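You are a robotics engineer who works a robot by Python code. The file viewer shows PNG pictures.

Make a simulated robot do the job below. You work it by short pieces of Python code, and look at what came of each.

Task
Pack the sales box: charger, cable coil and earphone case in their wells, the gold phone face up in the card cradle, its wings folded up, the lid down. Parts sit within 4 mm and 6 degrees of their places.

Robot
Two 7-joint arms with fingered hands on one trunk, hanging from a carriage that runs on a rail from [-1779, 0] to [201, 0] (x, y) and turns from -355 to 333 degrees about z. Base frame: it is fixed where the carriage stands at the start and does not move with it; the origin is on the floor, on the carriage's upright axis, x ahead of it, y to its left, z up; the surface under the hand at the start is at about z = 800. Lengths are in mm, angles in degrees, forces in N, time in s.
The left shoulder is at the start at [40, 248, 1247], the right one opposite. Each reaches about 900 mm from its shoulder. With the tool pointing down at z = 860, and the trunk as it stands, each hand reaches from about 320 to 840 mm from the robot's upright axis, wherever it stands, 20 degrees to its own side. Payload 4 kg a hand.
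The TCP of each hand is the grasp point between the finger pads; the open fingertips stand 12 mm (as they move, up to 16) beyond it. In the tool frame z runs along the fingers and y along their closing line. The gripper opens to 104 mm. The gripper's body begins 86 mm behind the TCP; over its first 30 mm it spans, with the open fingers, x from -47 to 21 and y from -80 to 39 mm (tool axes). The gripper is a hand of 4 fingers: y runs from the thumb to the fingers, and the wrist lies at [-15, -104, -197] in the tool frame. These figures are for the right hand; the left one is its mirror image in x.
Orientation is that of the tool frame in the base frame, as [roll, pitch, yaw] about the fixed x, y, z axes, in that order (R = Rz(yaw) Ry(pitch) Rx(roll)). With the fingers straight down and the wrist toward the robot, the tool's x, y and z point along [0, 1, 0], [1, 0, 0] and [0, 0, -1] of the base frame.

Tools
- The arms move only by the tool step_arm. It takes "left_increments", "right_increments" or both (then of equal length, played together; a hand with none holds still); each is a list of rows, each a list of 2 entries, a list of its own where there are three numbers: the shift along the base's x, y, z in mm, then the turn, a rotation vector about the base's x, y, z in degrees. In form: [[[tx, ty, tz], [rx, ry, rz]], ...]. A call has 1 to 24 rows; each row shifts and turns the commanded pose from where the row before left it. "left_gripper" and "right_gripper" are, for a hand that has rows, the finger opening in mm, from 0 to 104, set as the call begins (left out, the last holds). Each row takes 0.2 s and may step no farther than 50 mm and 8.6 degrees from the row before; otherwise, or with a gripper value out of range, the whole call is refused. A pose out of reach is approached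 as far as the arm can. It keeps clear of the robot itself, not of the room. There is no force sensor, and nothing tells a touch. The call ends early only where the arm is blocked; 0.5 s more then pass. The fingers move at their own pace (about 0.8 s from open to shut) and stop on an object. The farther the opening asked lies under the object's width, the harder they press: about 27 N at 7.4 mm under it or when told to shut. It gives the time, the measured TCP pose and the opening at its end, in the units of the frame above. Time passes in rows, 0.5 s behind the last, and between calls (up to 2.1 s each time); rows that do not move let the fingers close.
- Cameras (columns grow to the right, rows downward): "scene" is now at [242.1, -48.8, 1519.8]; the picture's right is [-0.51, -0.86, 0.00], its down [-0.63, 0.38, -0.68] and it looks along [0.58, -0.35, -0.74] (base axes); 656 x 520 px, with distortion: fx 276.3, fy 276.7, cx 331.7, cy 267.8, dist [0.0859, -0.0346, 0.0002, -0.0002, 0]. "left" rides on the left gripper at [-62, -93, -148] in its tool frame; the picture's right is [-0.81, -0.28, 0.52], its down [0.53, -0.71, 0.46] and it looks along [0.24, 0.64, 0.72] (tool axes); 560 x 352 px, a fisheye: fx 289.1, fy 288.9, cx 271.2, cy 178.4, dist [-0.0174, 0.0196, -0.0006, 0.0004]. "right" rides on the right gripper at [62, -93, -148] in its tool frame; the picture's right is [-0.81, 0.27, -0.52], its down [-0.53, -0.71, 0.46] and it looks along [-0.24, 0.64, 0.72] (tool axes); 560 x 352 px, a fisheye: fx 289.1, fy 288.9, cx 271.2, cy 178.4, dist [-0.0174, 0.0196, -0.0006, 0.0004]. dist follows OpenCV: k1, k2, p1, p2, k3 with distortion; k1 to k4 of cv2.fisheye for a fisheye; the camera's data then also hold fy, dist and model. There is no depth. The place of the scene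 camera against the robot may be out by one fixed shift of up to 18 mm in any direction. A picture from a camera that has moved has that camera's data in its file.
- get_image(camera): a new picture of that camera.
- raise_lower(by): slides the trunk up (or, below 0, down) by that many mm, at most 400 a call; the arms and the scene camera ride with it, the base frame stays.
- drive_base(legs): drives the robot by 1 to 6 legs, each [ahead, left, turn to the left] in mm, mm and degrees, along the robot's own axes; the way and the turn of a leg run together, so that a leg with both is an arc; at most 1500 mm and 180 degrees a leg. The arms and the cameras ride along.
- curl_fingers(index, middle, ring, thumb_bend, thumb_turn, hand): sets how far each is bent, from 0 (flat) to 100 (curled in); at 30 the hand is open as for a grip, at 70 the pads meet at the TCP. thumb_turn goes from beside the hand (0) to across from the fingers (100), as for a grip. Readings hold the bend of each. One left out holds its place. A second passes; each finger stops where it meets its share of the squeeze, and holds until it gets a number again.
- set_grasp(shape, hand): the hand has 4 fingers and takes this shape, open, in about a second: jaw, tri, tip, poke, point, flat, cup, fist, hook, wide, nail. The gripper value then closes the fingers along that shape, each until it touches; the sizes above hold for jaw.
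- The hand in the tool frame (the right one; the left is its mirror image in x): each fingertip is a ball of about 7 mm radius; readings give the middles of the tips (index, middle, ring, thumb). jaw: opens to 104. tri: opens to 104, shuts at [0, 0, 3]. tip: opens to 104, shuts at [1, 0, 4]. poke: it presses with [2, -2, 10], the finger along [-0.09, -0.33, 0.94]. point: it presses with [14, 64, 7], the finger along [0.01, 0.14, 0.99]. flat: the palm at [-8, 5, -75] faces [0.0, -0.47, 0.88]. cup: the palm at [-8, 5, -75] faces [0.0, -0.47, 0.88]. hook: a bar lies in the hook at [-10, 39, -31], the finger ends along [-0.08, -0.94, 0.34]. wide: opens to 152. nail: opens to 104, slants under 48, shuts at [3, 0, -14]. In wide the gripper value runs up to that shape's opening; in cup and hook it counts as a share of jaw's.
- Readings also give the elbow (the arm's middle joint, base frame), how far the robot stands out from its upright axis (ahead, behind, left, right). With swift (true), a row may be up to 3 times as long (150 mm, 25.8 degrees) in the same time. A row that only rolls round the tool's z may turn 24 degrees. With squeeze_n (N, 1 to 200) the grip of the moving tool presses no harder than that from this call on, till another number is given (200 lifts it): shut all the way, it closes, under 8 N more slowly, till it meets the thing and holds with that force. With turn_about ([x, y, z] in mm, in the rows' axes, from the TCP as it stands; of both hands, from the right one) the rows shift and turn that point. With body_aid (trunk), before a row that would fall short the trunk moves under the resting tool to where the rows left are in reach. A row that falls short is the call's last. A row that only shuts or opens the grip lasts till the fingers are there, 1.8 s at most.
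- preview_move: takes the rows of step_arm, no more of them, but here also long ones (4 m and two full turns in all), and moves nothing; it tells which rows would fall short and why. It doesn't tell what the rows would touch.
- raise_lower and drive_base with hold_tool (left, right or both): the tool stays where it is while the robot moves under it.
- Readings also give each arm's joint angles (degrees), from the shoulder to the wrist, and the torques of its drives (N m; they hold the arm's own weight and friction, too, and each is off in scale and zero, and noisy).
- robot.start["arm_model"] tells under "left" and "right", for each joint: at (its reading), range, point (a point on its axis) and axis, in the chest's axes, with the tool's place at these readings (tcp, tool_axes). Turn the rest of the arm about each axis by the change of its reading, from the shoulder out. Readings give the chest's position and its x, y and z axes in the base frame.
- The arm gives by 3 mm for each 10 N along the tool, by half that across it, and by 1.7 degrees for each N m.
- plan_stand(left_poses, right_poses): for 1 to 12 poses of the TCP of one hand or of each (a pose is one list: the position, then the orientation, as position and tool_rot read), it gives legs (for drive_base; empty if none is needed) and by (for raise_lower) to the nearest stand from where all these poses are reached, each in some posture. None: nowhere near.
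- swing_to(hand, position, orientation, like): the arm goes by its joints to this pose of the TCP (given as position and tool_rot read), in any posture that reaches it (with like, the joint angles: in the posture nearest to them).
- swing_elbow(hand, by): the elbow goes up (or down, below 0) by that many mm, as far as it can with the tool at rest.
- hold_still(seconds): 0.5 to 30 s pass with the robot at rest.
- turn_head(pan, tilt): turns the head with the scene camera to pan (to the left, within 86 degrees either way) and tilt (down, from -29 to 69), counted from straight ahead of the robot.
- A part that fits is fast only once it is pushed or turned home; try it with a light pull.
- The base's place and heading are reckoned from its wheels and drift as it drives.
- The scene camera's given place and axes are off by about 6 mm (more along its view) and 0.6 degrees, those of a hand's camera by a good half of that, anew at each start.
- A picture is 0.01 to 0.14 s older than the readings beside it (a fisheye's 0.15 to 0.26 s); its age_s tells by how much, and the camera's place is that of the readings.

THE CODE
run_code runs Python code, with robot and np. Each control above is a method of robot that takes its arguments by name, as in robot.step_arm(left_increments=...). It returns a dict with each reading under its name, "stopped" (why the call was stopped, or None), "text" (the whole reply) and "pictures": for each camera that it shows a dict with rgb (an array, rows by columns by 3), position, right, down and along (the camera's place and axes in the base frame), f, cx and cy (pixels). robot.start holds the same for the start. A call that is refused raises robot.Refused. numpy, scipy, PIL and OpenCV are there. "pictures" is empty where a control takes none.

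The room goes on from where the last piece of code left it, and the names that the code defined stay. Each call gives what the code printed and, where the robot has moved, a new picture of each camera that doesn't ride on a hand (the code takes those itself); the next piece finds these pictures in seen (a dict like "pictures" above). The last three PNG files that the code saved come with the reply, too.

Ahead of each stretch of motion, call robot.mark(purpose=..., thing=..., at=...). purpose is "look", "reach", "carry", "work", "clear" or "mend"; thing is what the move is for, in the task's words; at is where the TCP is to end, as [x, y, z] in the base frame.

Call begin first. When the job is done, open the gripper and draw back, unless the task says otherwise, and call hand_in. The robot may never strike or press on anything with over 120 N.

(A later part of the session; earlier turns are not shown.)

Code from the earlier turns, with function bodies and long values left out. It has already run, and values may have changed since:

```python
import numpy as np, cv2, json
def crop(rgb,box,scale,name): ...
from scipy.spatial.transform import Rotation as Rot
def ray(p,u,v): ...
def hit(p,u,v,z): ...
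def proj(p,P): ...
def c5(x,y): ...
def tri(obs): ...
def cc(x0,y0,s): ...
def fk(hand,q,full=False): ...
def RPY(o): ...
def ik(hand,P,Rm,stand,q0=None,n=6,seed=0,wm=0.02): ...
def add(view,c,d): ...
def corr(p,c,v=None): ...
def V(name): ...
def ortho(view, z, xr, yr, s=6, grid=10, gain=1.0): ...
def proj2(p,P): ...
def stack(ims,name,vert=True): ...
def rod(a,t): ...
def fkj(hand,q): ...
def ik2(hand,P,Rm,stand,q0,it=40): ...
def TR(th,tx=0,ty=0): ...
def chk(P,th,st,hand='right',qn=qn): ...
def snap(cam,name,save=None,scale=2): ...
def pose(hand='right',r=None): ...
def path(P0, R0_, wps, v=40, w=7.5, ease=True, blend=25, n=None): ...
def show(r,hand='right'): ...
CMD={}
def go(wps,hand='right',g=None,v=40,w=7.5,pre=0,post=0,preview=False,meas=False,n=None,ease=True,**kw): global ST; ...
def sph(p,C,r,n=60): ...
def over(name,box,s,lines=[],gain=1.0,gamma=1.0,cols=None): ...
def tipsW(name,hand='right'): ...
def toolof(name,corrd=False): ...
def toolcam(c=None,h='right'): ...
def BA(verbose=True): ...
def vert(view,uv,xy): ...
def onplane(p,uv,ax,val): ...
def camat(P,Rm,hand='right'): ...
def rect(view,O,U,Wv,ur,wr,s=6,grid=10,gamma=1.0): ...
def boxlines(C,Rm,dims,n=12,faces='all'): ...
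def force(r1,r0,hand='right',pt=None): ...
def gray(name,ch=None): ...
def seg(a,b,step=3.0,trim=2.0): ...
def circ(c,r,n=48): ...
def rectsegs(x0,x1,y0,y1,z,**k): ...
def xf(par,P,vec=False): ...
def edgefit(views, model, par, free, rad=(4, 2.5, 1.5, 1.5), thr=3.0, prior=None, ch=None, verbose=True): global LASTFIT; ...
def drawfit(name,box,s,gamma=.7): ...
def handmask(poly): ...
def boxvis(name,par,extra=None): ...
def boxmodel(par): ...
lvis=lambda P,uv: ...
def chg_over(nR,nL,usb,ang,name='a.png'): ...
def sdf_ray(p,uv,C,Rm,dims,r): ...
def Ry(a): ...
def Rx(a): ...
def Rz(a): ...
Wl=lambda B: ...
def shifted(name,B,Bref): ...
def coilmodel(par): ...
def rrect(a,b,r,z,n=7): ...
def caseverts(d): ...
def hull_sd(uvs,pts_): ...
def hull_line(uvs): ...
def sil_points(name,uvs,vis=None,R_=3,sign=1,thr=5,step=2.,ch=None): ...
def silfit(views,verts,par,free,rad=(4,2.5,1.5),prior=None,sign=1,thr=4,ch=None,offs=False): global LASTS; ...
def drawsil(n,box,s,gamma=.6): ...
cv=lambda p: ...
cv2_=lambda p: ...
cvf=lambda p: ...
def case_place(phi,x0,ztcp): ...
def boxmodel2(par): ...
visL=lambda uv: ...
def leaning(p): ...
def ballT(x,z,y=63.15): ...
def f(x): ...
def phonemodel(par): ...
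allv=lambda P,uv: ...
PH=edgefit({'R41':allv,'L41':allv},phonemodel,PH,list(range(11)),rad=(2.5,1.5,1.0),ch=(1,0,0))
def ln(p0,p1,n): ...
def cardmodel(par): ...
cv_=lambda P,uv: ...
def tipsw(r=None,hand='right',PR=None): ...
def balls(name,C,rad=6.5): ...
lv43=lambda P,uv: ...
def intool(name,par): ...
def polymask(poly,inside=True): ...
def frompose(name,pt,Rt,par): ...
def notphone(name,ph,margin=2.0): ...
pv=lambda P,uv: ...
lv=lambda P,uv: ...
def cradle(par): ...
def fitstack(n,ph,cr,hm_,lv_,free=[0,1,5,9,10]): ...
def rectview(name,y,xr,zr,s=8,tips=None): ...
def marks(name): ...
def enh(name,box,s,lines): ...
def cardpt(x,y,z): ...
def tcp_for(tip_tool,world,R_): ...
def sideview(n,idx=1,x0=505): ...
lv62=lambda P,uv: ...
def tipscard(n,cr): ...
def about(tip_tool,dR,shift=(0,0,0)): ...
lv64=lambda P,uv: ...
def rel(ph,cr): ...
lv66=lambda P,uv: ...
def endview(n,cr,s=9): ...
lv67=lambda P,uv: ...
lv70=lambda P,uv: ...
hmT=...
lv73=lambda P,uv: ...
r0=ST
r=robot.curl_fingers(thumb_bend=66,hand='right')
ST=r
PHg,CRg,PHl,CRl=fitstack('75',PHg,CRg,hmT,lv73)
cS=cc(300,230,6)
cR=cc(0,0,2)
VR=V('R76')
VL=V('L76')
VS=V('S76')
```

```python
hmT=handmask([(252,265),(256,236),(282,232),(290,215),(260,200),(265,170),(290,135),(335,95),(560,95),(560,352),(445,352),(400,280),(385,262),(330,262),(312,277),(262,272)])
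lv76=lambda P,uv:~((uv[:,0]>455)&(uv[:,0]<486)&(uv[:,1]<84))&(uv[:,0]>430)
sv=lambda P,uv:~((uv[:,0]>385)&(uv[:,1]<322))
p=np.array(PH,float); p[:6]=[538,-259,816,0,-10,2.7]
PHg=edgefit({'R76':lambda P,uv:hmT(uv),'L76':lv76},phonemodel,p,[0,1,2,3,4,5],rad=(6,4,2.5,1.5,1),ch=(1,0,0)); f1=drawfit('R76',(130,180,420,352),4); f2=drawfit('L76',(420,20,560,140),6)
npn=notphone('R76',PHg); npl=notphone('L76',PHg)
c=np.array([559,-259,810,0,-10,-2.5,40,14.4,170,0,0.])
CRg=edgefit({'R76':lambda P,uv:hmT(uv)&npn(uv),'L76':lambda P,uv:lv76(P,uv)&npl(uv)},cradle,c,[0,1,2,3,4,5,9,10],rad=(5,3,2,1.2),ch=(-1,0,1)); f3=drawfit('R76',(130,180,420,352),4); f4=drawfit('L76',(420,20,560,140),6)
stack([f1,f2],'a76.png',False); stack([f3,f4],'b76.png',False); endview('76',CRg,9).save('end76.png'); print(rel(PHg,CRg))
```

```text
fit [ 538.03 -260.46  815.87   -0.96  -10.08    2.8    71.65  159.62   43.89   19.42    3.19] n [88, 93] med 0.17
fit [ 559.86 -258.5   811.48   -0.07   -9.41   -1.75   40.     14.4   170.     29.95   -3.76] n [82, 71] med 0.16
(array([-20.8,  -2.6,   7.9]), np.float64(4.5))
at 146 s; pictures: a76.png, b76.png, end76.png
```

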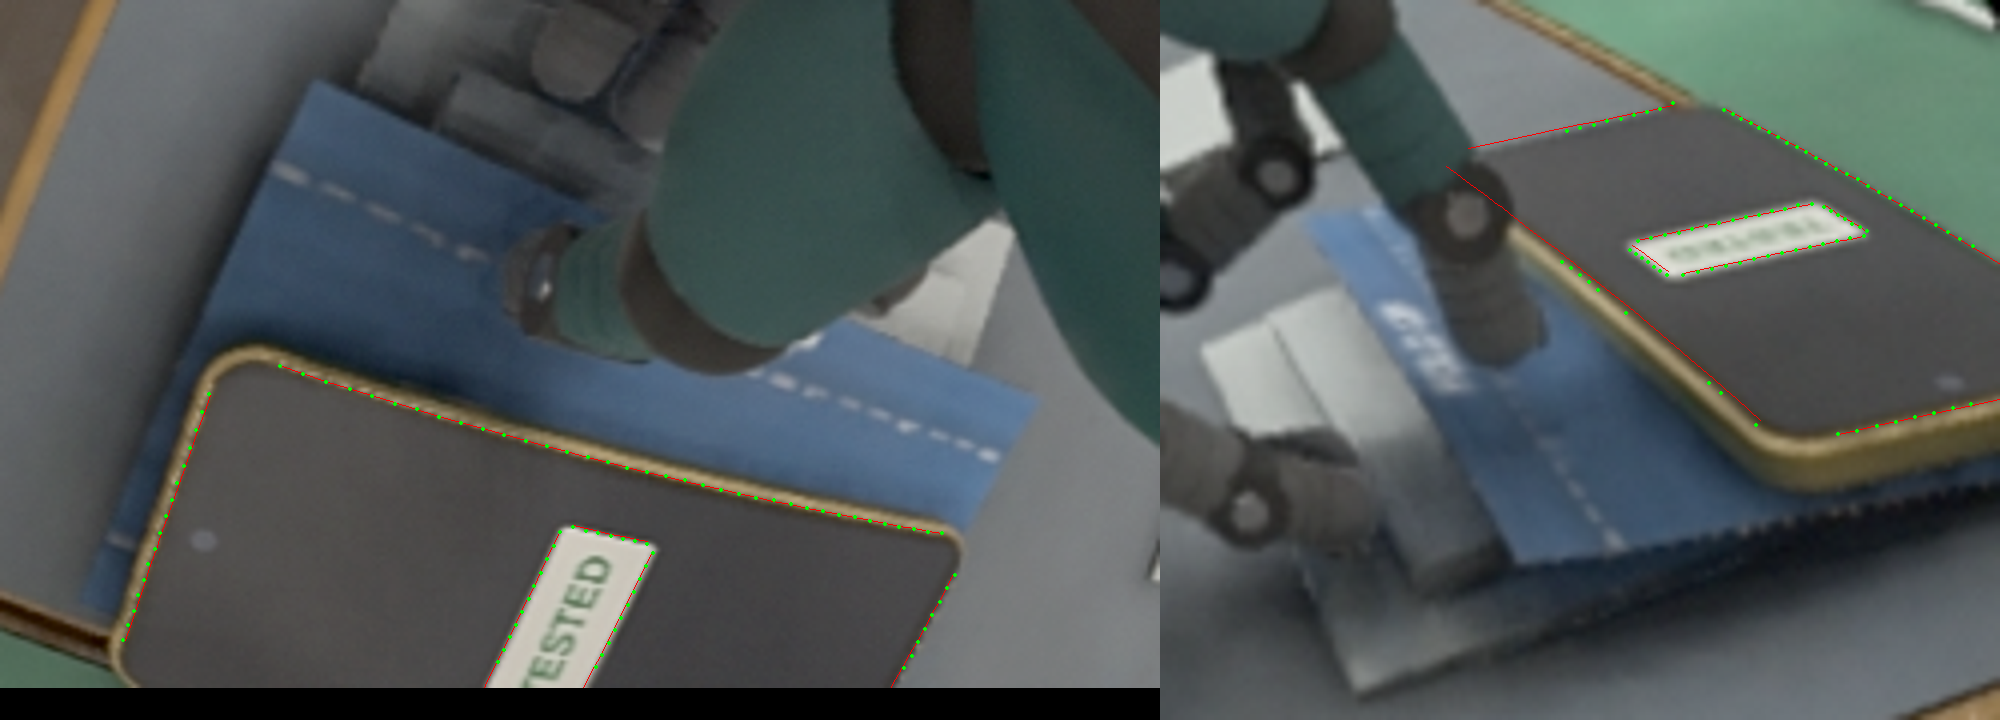

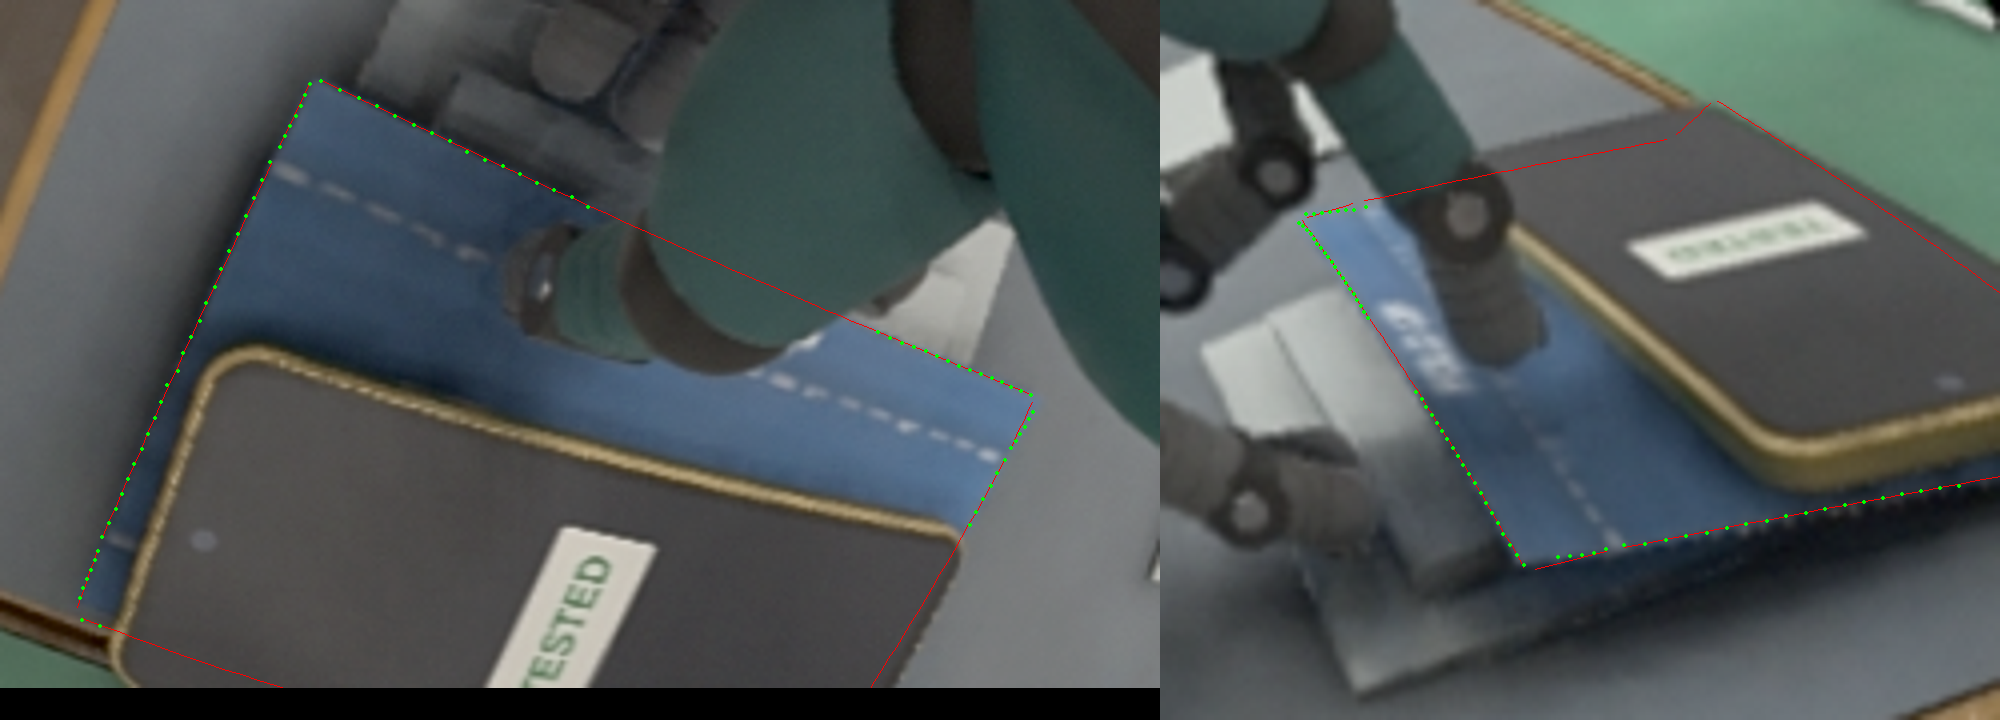

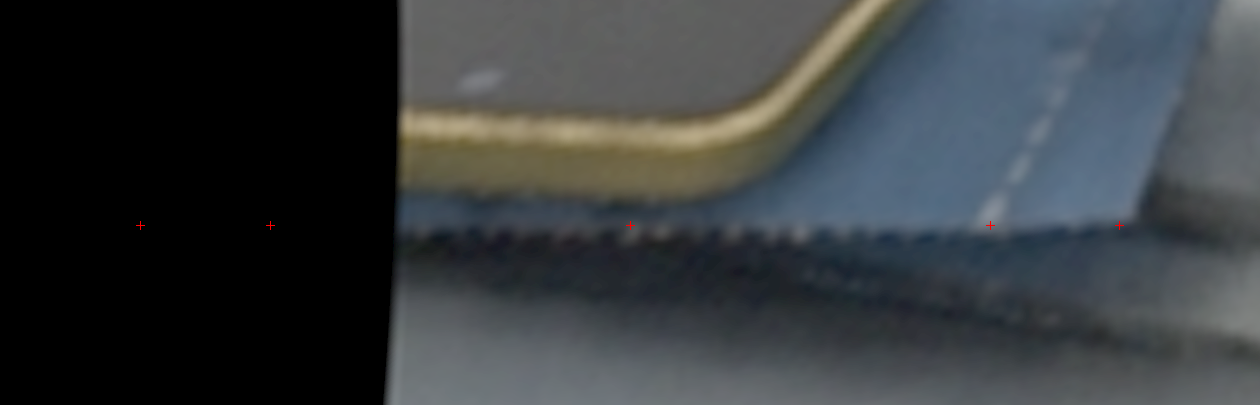

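```python
robot.mark(purpose='mend',thing='card cradle',at=[541,-260,827])
P0,R0c=CMD['right']
Rw=TR(0.5)
w1=[(P0+[-2,0,14],R0c),((590,-235,866),Rz(-3)@Ry(10)@TR(0))]
w2=[((545,-258,856),Rw),((541,-260,833),Rw)]
go(w1+w2,preview=True)
r=go(w1,v=25,w=7)
r=go(w2,g=104,v=22,w=6,post=2)
snap('left','L77'); snap('right','R77','r77.png')
print(tipsw().round(1))
over('L77',(400,0,560,150),6,gamma=.6).save('l77.png')
```

```text
7 every row is in reach
right fingertips at the last pose, as now bent (base frame): [[566.0, -255.0, 829.0], [567.0, -272.0, 830.0], [525.0, -285.0, 881.0], [527.0, -264.0, 830.0]]
t 147.2 stopped None P [590.3, -236.8, 867.6] R [-169.9, 0.0, 86.8] open 25.1 
 tips [[6.3, 26.0, 3.6], [-10.9, 26.7, 3.3], [-24.5, -16.0, -47.7], [-3.1, -13.0, 2.7]] bend [55.0, 55.0, 92.0, 67.0, 100.0] 
 q [-8.7, 36.0, -18.3, 127.1, 14.8, -81.4, 37.1] tq [4.62, 5.48, 4.56, 7.46, -0.34, 0.54, 0.03] elbow [224.4, -430.4, 1028.3] chest [198.7, 0.4, 1297.2]
t 148.7 stopped None P [540.3, -261.3, 833.1] R [-179.9, 0.1, 90.2] open 97.8 
 tips [[7.5, 59.3, 1.9], [-9.0, 59.2, 4.2], [-25.1, -7.3, -54.8], [0.0, -60.6, 2.7]] bend [30.0, 30.0, 95.0, 33.0, 97.0] 
 q [-30.2, 42.3, -12.5, 131.6, 4.1, -58.2, 41.0] tq [1.44, 5.31, 3.94, 7.73, -0.24, 0.53, 0.02] elbow [139.5, -460.2, 1070.7] chest [199.1, -0.1, 1297.9]
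[[ 599.6 -253.6  831.1]
 [ 599.5 -270.1  828.8]
 [ 533.2 -286.3  888. ]
 [ 479.7 -261.5  830.5]]
at 149 s; pictures: scene, r77.png, l77.png
```

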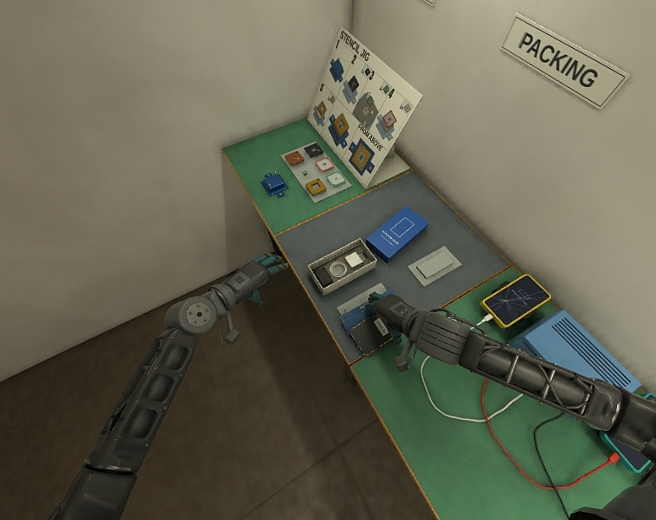

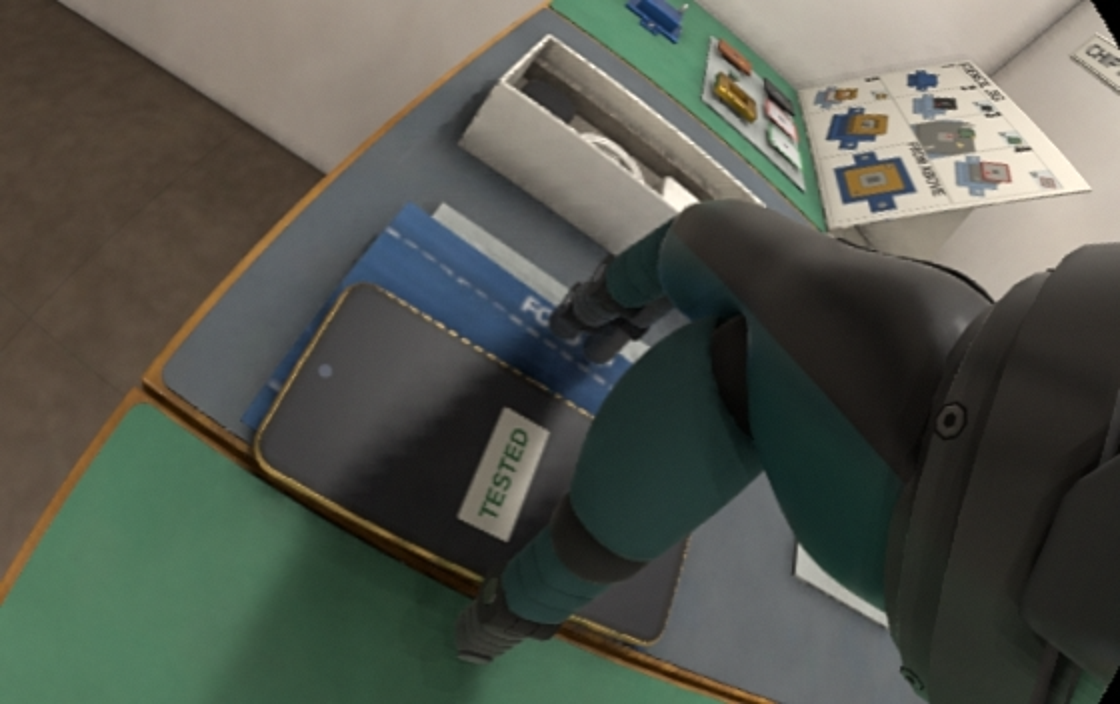

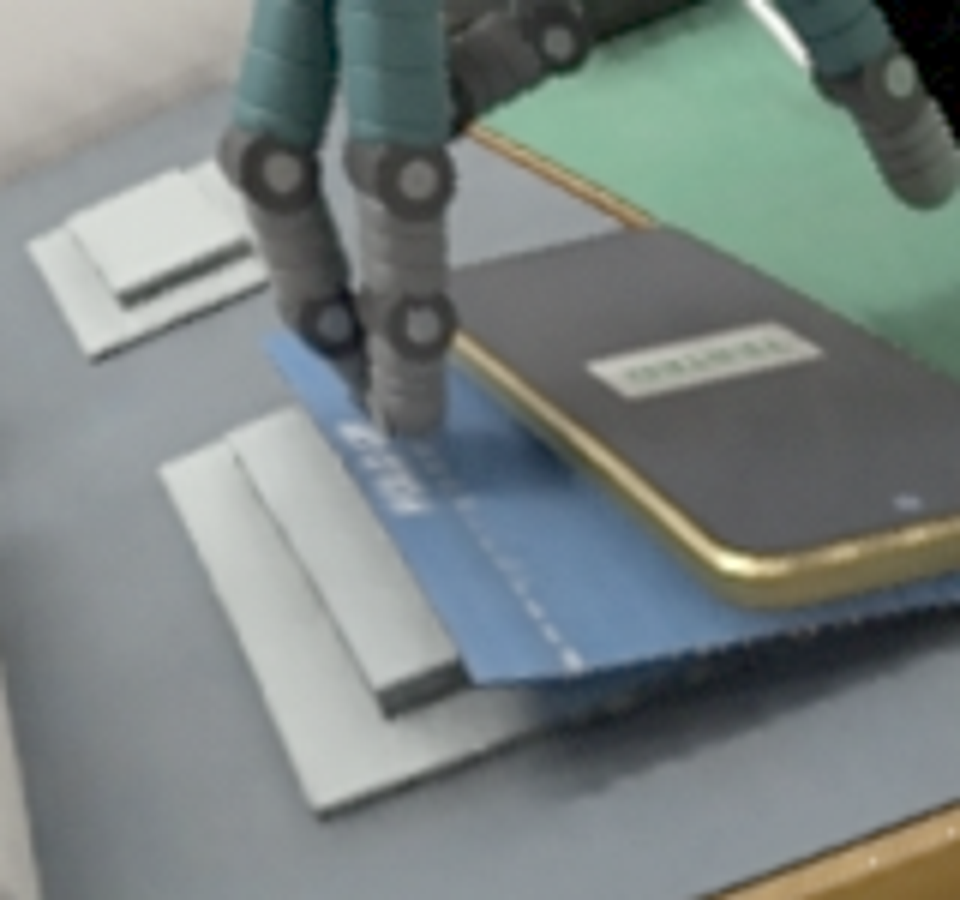

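```python
print(PHg,CRg,CMD)
from PIL import Image
a=Image.fromarray(V('R77')['rgb']).resize((1120,704),Image.BICUBIC);b=Image.fromarray(V('L77')['rgb']).resize((1120,704),Image.BICUBIC)
a.save('a.png');b.save('b.png')
```

```text
[ 538.03 -260.46  815.87   -0.96  -10.08    2.8    71.65  159.62   43.89   19.42    3.19] [ 559.86 -258.5   811.48   -0.07   -9.41   -1.75   40.     14.4   170.     29.95   -3.76] {'right': (array([ 541., -260.,  833.]), array([[-0.01,  1.  ,  0.  ],
       [ 1.  ,  0.01,  0.  ],
       [ 0.  ,  0.  , -1.  ]])), 'left': (array([775.2, -62.5, 859.6]), array([[ 0.91,  0.37,  0.16],
       [ 0.4 , -0.84, -0.37],
       [ 0.  ,  0.41, -0.91]]))}
at 149 s; pictures: a.png, b.png
```

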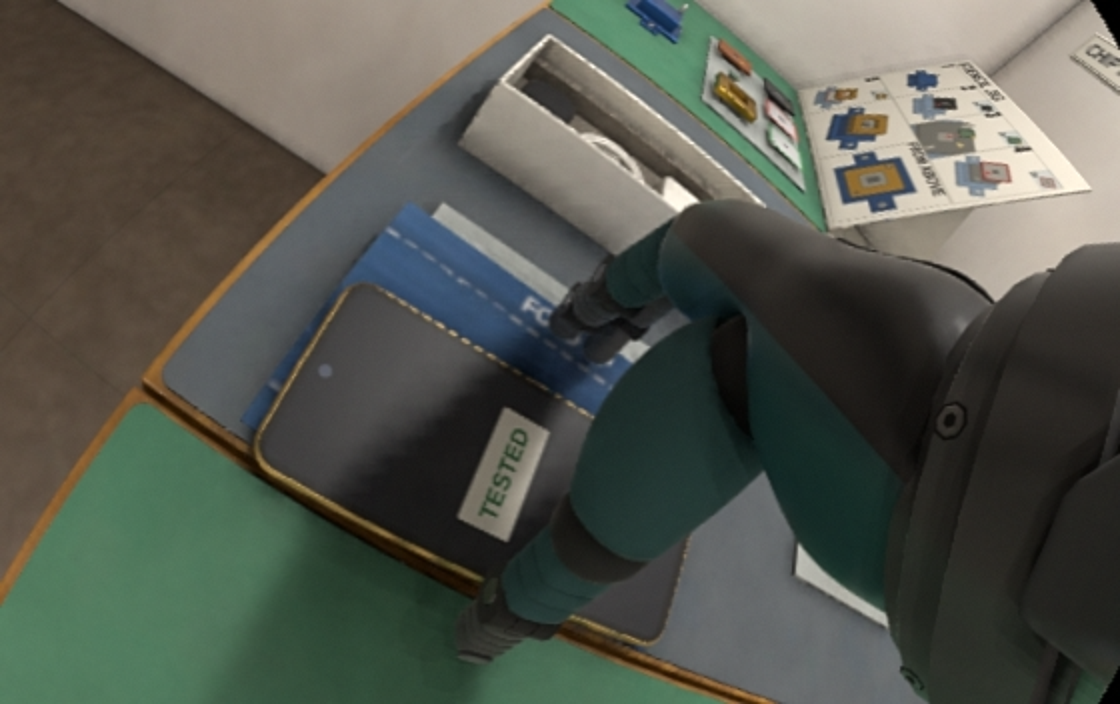

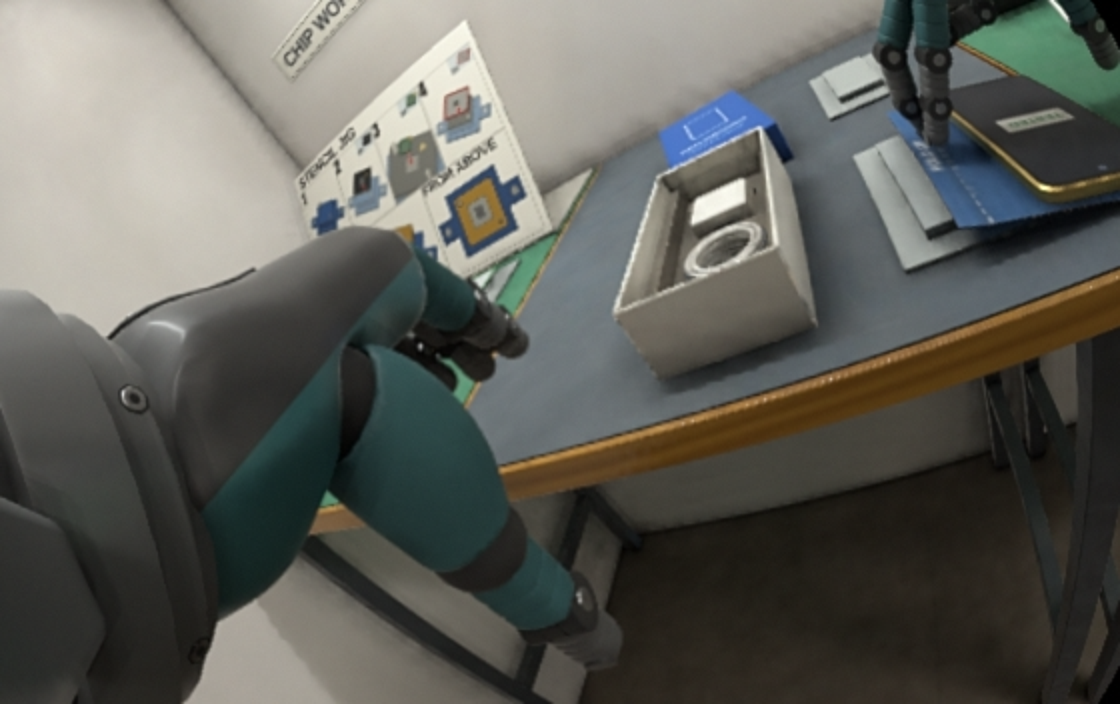

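```python
robot.mark(purpose="mend",thing="card cradle with the phone, back onto its stand",at=[581,-260,820.5])
r0=ST
r=go([((541,-260,820.5),TR(0.5))],v=12)
print(force(r,r0)[0]); print(tipsw())
snap('right','R78','a.png');snap('left','L78','b.png')
```

```text
t 149.9 stopped None P [541.0, -261.4, 822.7] R [179.7, 0.1, 90.3] open 97.4 
 tips [[7.5, 59.3, 1.9], [-7.9, 59.5, 4.1], [-25.1, -7.3, -54.8], [0.0, -60.6, 2.7]] bend [30.0, 30.0, 95.0, 33.0, 97.0] 
 q [-30.3, 41.6, -13.1, 129.9, 2.8, -56.3, 41.0] tq [-0.33, 5.4, 3.73, 5.52, -0.19, 0.12, 0.05] elbow [139.7, -459.2, 1069.8] chest [199.1, -0.1, 1298.1]
[-0.85  0.52  5.35]
[[ 600.27 -253.59  821.1 ]
 [ 600.56 -268.99  818.93]
 [ 533.54 -286.44  877.5 ]
 [ 480.42 -261.72  819.68]]
at 151 s; pictures: scene, a.png, b.png
```

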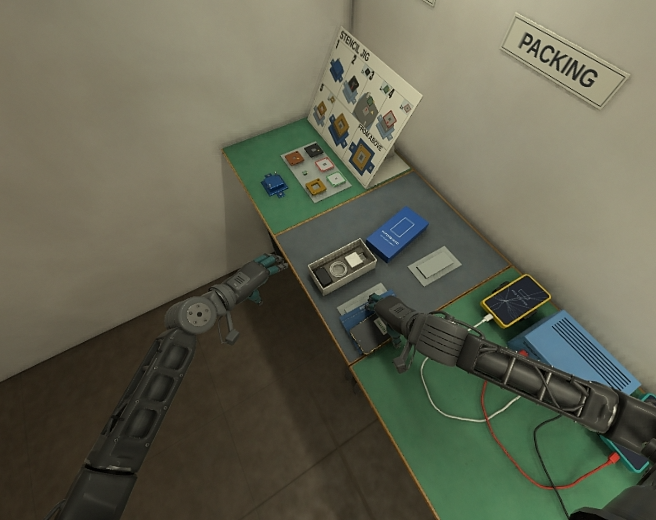

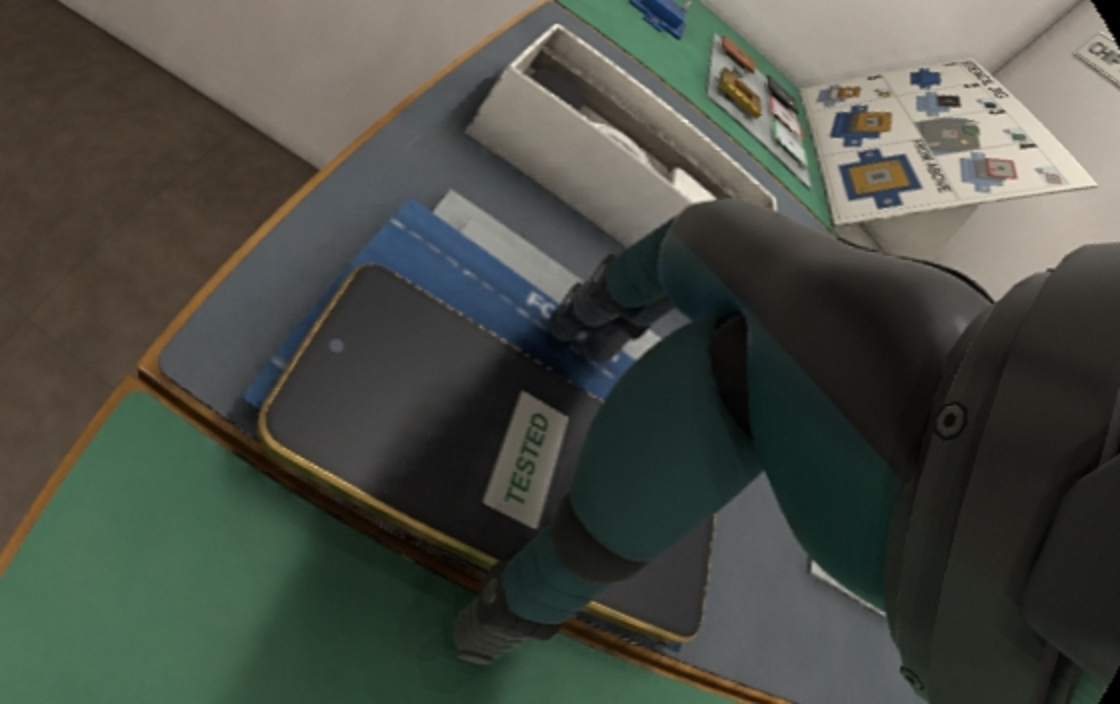

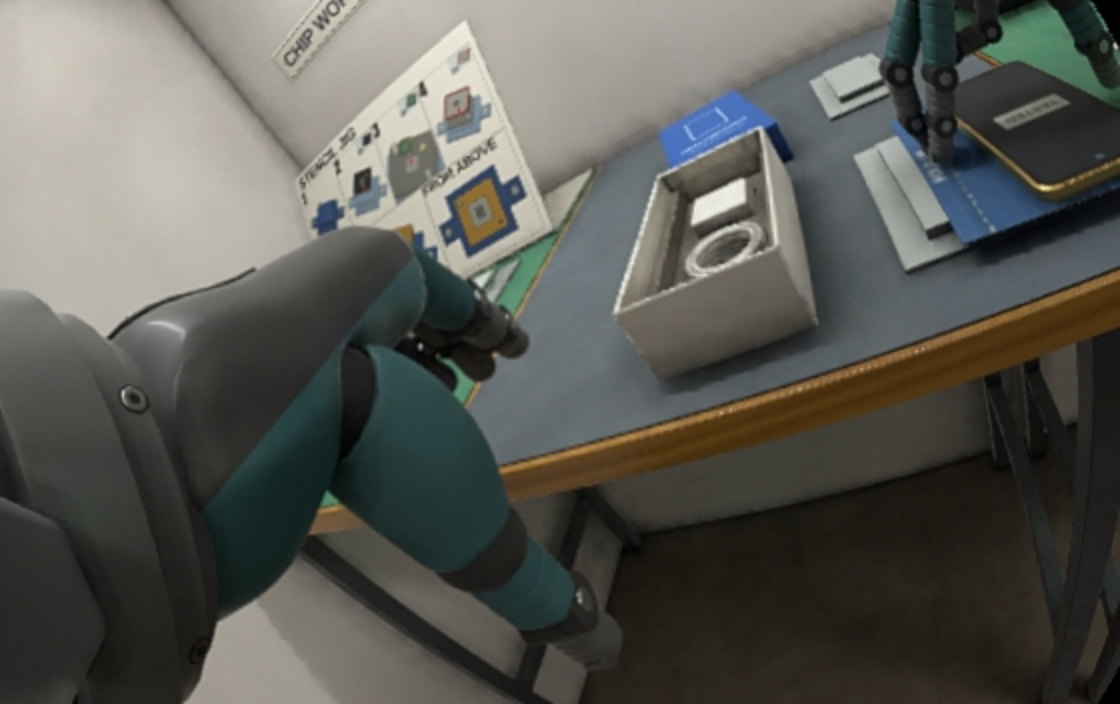

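```python
r1=ST
Pa,Ra=about((-7.9,59.5,4.1),Rx(-7.5),(0,0,-1.0))
print(Pa)
r=go([(Pa,Ra),(Pa+[20,0,0],Ra)],v=10,w=4)
print(force(r,r0)[0]); print(tipsw())
snap('right','R79','a.png');snap('left','L79','b.png')
```

```text
[ 541.   -259.53  818.5 ]
t 152.2 stopped None P [560.1, -258.5, 820.5] R [179.4, 7.7, 90.5] open 102.7 
 tips [[7.5, 59.3, 1.9], [-9.0, 59.3, 4.6], [-25.1, -7.3, -54.8], [-0.1, -60.1, 1.4]] bend [30.0, 30.0, 95.0, 29.0, 97.0] 
 q [-23.8, 37.7, -18.3, 127.6, -4.9, -63.3, 38.3] tq [1.01, 4.63, 2.7, 5.11, 0.14, 0.23, -0.04] elbow [159.3, -438.2, 1043.2] chest [199.2, -0.2, 1297.9]
[-1.69 -0.15  6.93]
[[ 619.35 -250.72  818.23]
 [ 619.53 -267.43  817.76]
 [ 552.38 -276.11  878.09]
 [ 500.02 -259.4   818.5 ]]
at 152 s; pictures: scene, a.png, b.png
```

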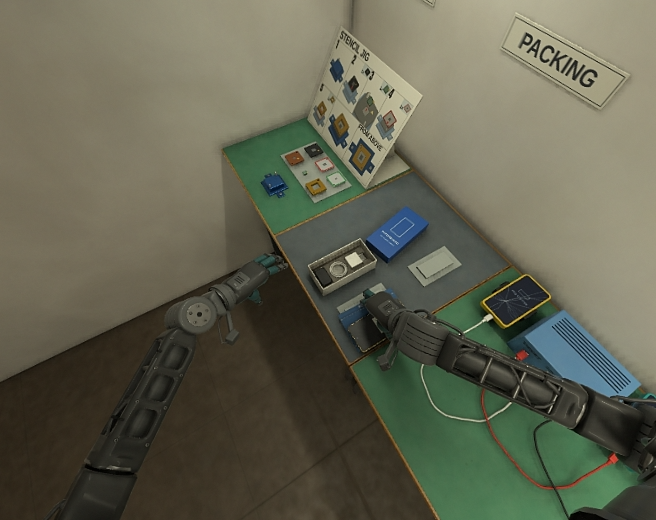

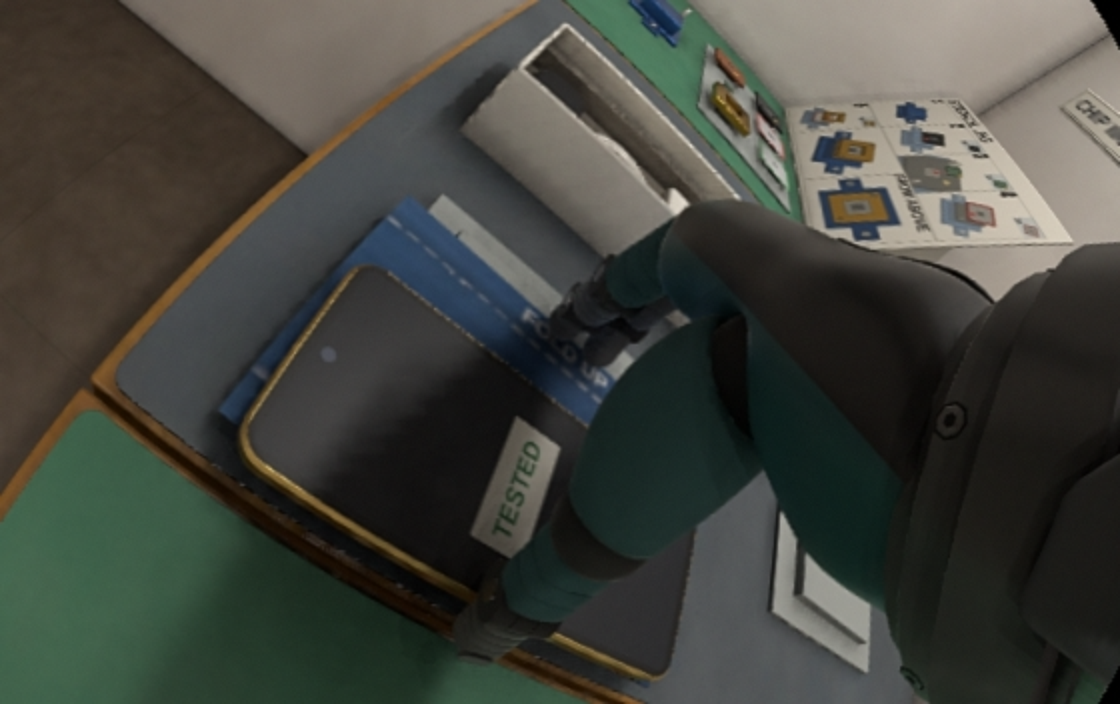

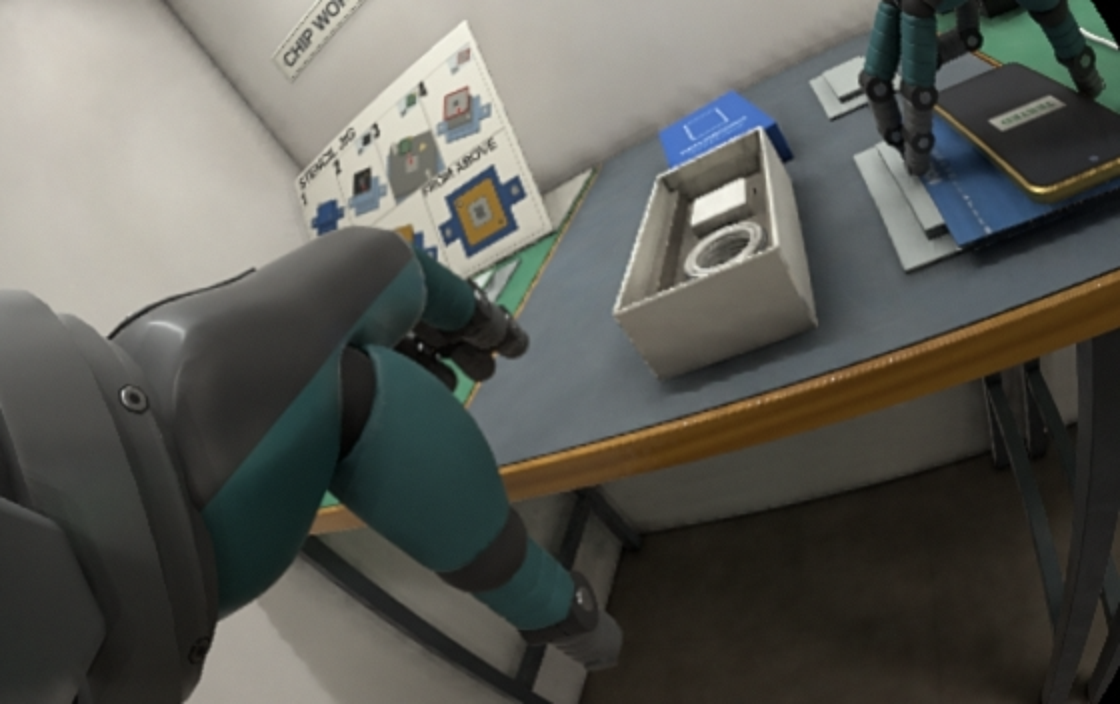

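```python
lv=lambda P,uv:~((uv[:,0]>425)&(uv[:,0]<472)&(uv[:,1]<92))&~((uv[:,0]>525)&(uv[:,1]<50))
ph=PHg.copy(); ph[:6]=[545,-260.5,822,0,0,2.8]
im1=ortho('L79',813.5,(490,660),(-360,-160),5,10,1.5); im2=ortho('R79',813.5,(490,660),(-360,-160),5,10,1.5)
im1.save('a.png'); im2.save('b.png')
```

```text
at 152 s; pictures: a.png, b.png
```

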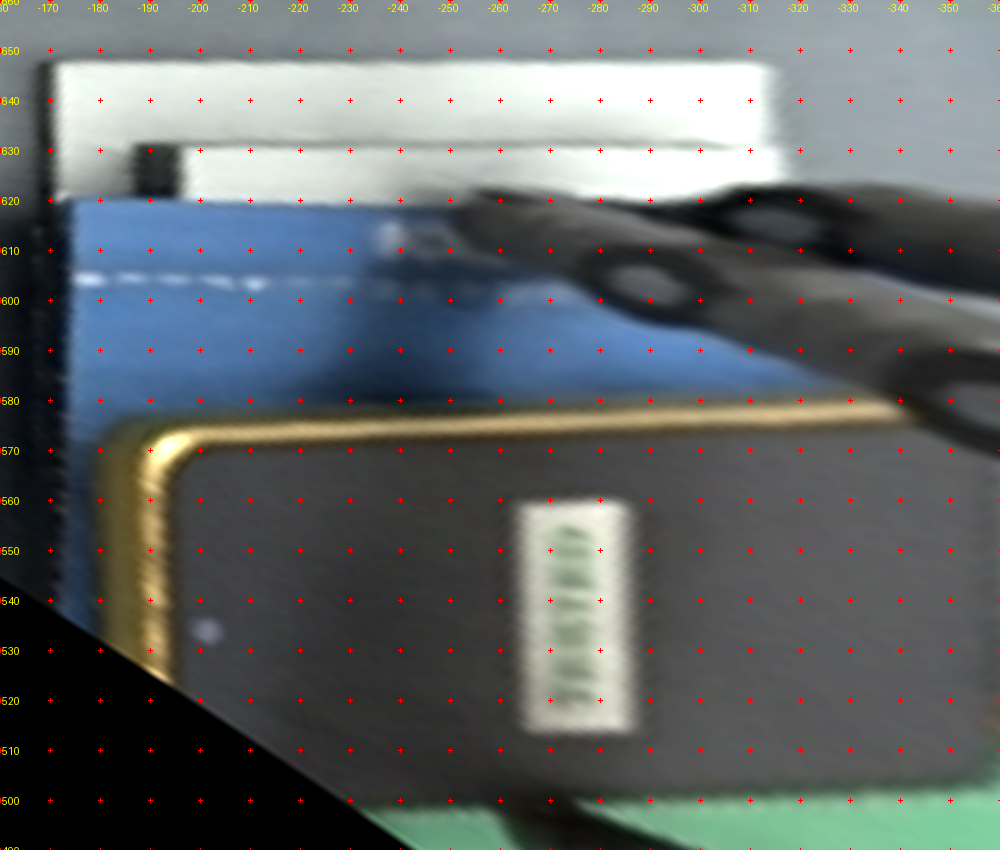

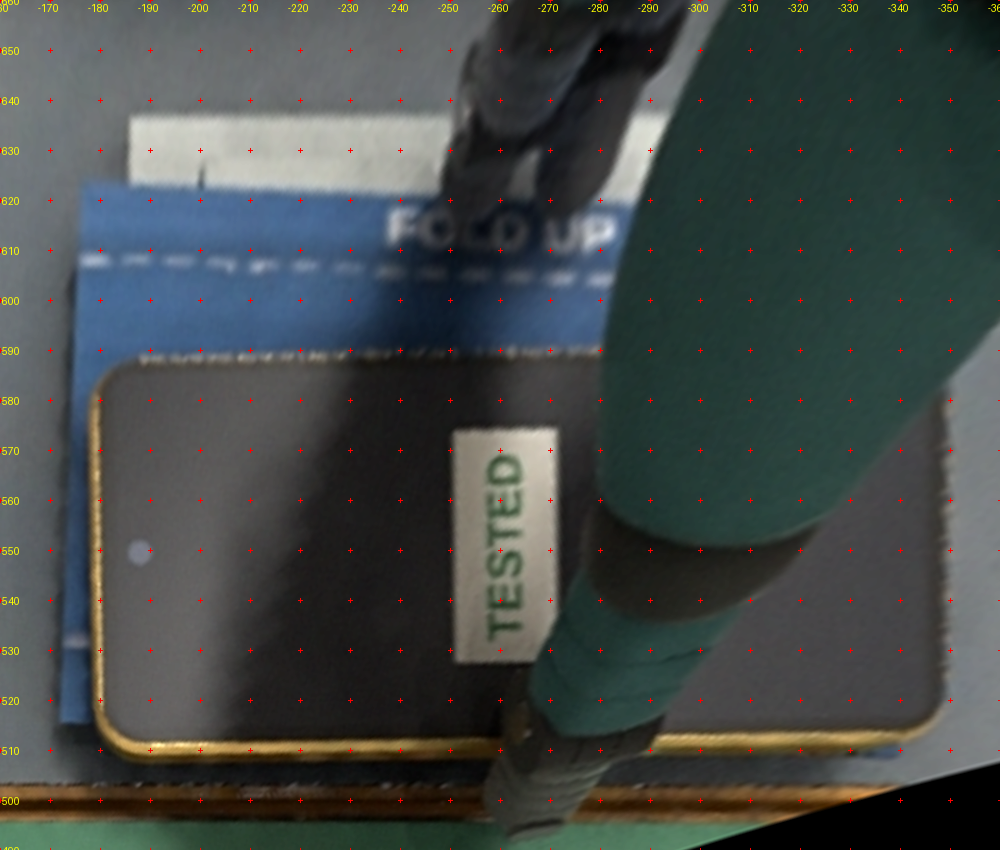

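```python
hm=handmask([(225,335),(222,295),(285,240),(288,200),(272,170),(272,145),(335,98),(560,98),(560,352),(445,352),(445,290),(400,235),(345,255),(315,300),(265,335)])
out={}
for n,x0,cx in (('78',538,560),('79',543.5,565.5)):
    ph=PHg.copy(); ph[:6]=[x0,-260.5,822,0,0,2.0]
    a=edgefit({'R'+n:lambda P,uv:hm(uv)},phonemodel,ph,[0,1,2,3,4,5],rad=(6,4,2.5,1.5,1.0),ch=(1,0,0)); f1=drawfit('R'+n,(80,90,370,352),3)
    cr=np.array([cx,-259,813.5,0,0,-1.75,40,14.4,170,0,4.]); npn=notphone('R'+n,a)
    c=edgefit({'R'+n:lambda P,uv:npn(uv)&hm(uv)},cradle,cr,[0,1,5],rad=(5,3,2,1.2),ch=(-1,0,1)); f2=drawfit('R'+n,(80,90,370,352),3)
    out[n]=(a,c); print(toolof('R'+n)[0])
    stack([f1,f2],'fit'+n+'.png',False)
```

```text
fit [ 538.13 -260.16  822.62   -0.23    0.02    2.38   71.65  159.62   43.89   19.42    3.19] n [106] med 0.1
fit [ 559.21 -258.77  813.5     0.      0.     -1.72   40.     14.4   170.      0.      4.  ] n [60] med 0.08
[ 540.95 -261.54  822.97]
fit [ 545.85 -260.05  821.18   -0.29   -0.83    0.88   71.65  159.62   43.89   19.42    3.19] n [105] med 0.1
fit [ 564.67 -258.95  813.5     0.      0.     -2.31   40.     14.4   170.      0.      4.  ] n [58] med 0.08
[ 561.09 -261.6   821.04]
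at 152 s; pictures: fit78.png, fit79.png
```

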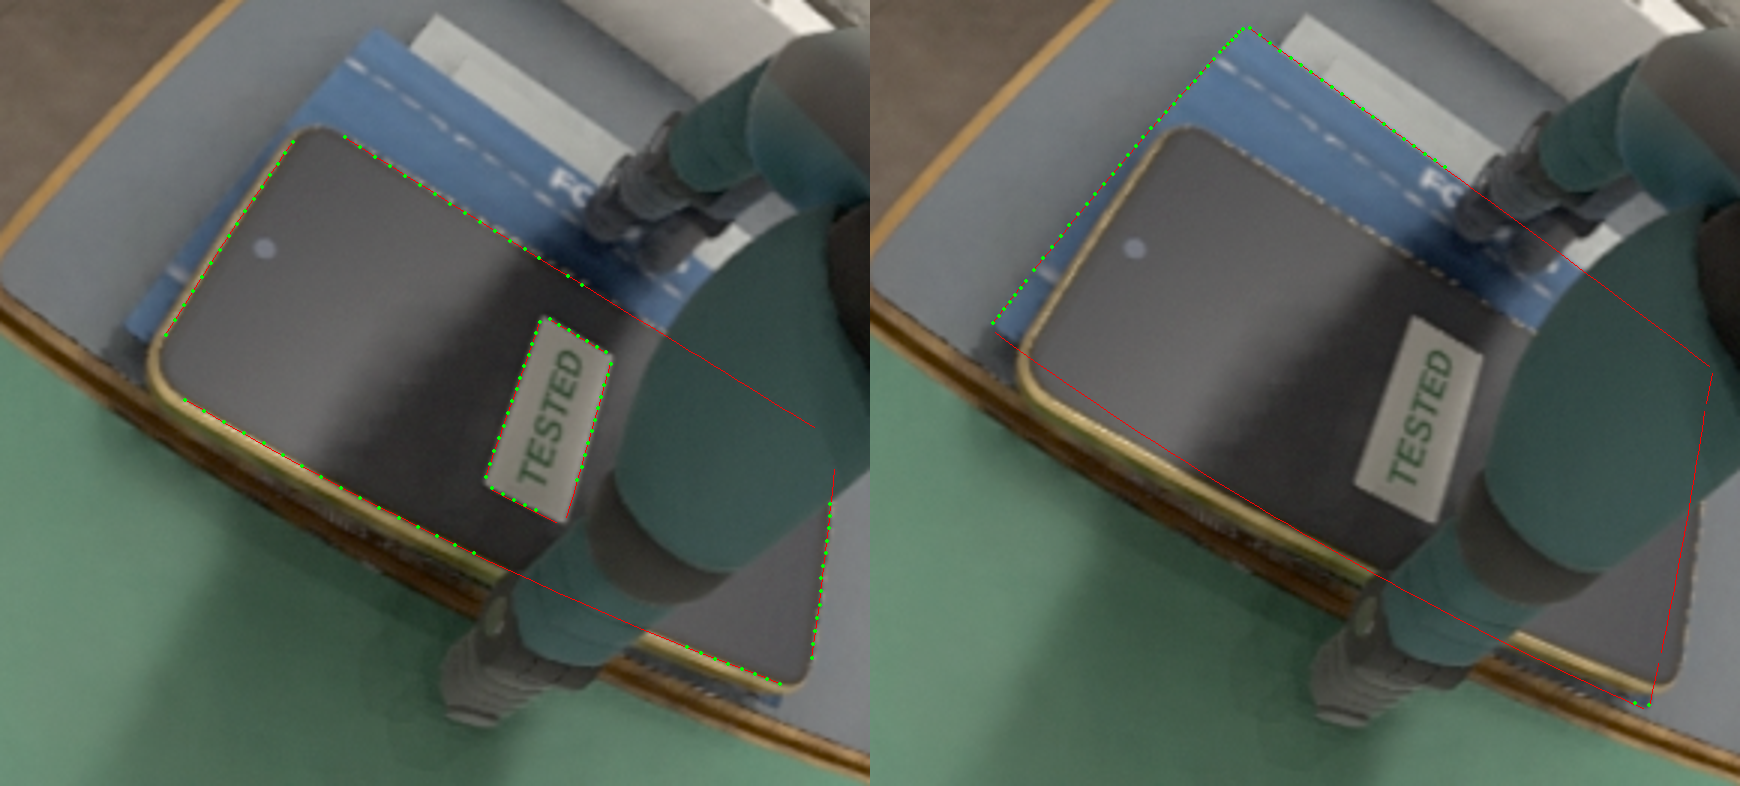

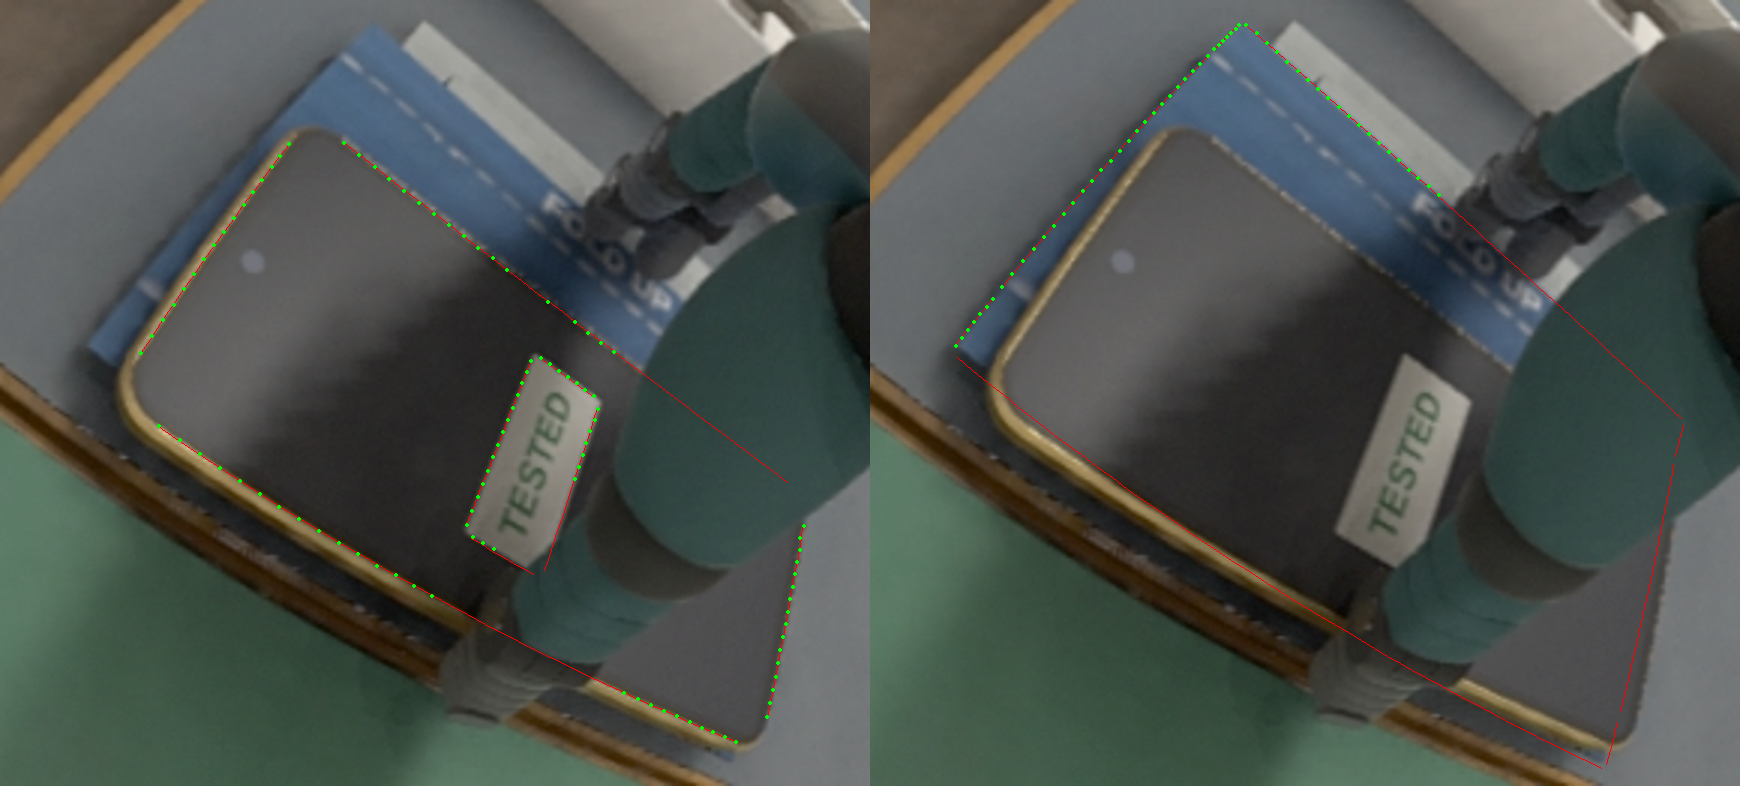

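```python
Pb,Rb=about((0,-60,1.4),Ry(-0.8),(3,0,0))
r=go([(Pb,Rb),(Pb+[14,0,0],Rb)],v=12,w=4)
print(force(r,r0)[0]); print(tipsw())
snap('right','R80','a.png');snap('left','L80','b.png')
def fitboth(n,ph,cr,free=[0,1,5]):
    a=edgefit({'R'+n:lambda P,uv:hm(uv)},phonemodel,ph,[0,1,2,3,4,5],rad=(7,4,2.5,1.5,1.0),ch=(1,0,0)); f1=drawfit('R'+n,(60,70,370,352),3)
    cr=cr.copy(); Rm=Rot.from_euler('xyz',a[3:6],degrees=True).as_matrix(); cr[2]=a[2]-8.8+Rm[2,0]*(cr[0]-a[0]); cr[3:5]=a[3:5]; npn=notphone('R'+n,a)
    c=edgefit({'R'+n:lambda P,uv:npn(uv)&hm(uv)},cradle,cr,free,rad=(7,5,3,2,1.2),ch=(-1,0,1)); f2=drawfit('R'+n,(60,70,370,352),3)
    print('tool',toolof('R'+n)[0]); stack([f1,f2],'fit'+n+'.png',False); return a,c
ph,cr=out['79']; ph=ph.copy(); cr=cr.copy(); ph[0]+=17; cr[0]+=17
out['80']=fitboth('80',ph,cr)
```

```text
t 153.1 stopped None P [576.9, -259.7, 820.9] R [179.1, 7.6, 90.5] open 102.2 
 tips [[9.0, 59.0, 3.0], [-7.4, 60.3, 3.7], [-25.1, -7.3, -54.8], [-0.1, -60.1, 1.4]] bend [30.0, 29.0, 95.0, 30.0, 97.0] 
 q [-20.6, 36.7, -19.0, 125.5, -3.6, -63.6, 37.1] tq [2.77, 5.23, 3.89, 6.57, -0.22, 0.41, -0.03] elbow [167.4, -433.6, 1041.1] chest [199.0, -0.1, 1297.9]
[-1.7   0.62  2.57]
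[[ 635.86 -250.54  817.66]
 [ 637.32 -266.87  819.15]
 [ 568.89 -277.42  878.42]
 [ 516.84 -260.63  818.59]]
fit [ 560.61 -258.75  821.41   -0.32   -0.82    1.26   71.65  159.62   43.89   19.42    3.19] n [106] med 0.1
fit [ 577.43 -257.32  812.91   -0.32   -0.82   -2.48   40.     14.4   170.      0.      4.  ] n [59] med 0.1
tool [ 576.52 -260.82  819.23]
at 153 s; pictures: scene, a.png, b.png, fit80.png
```

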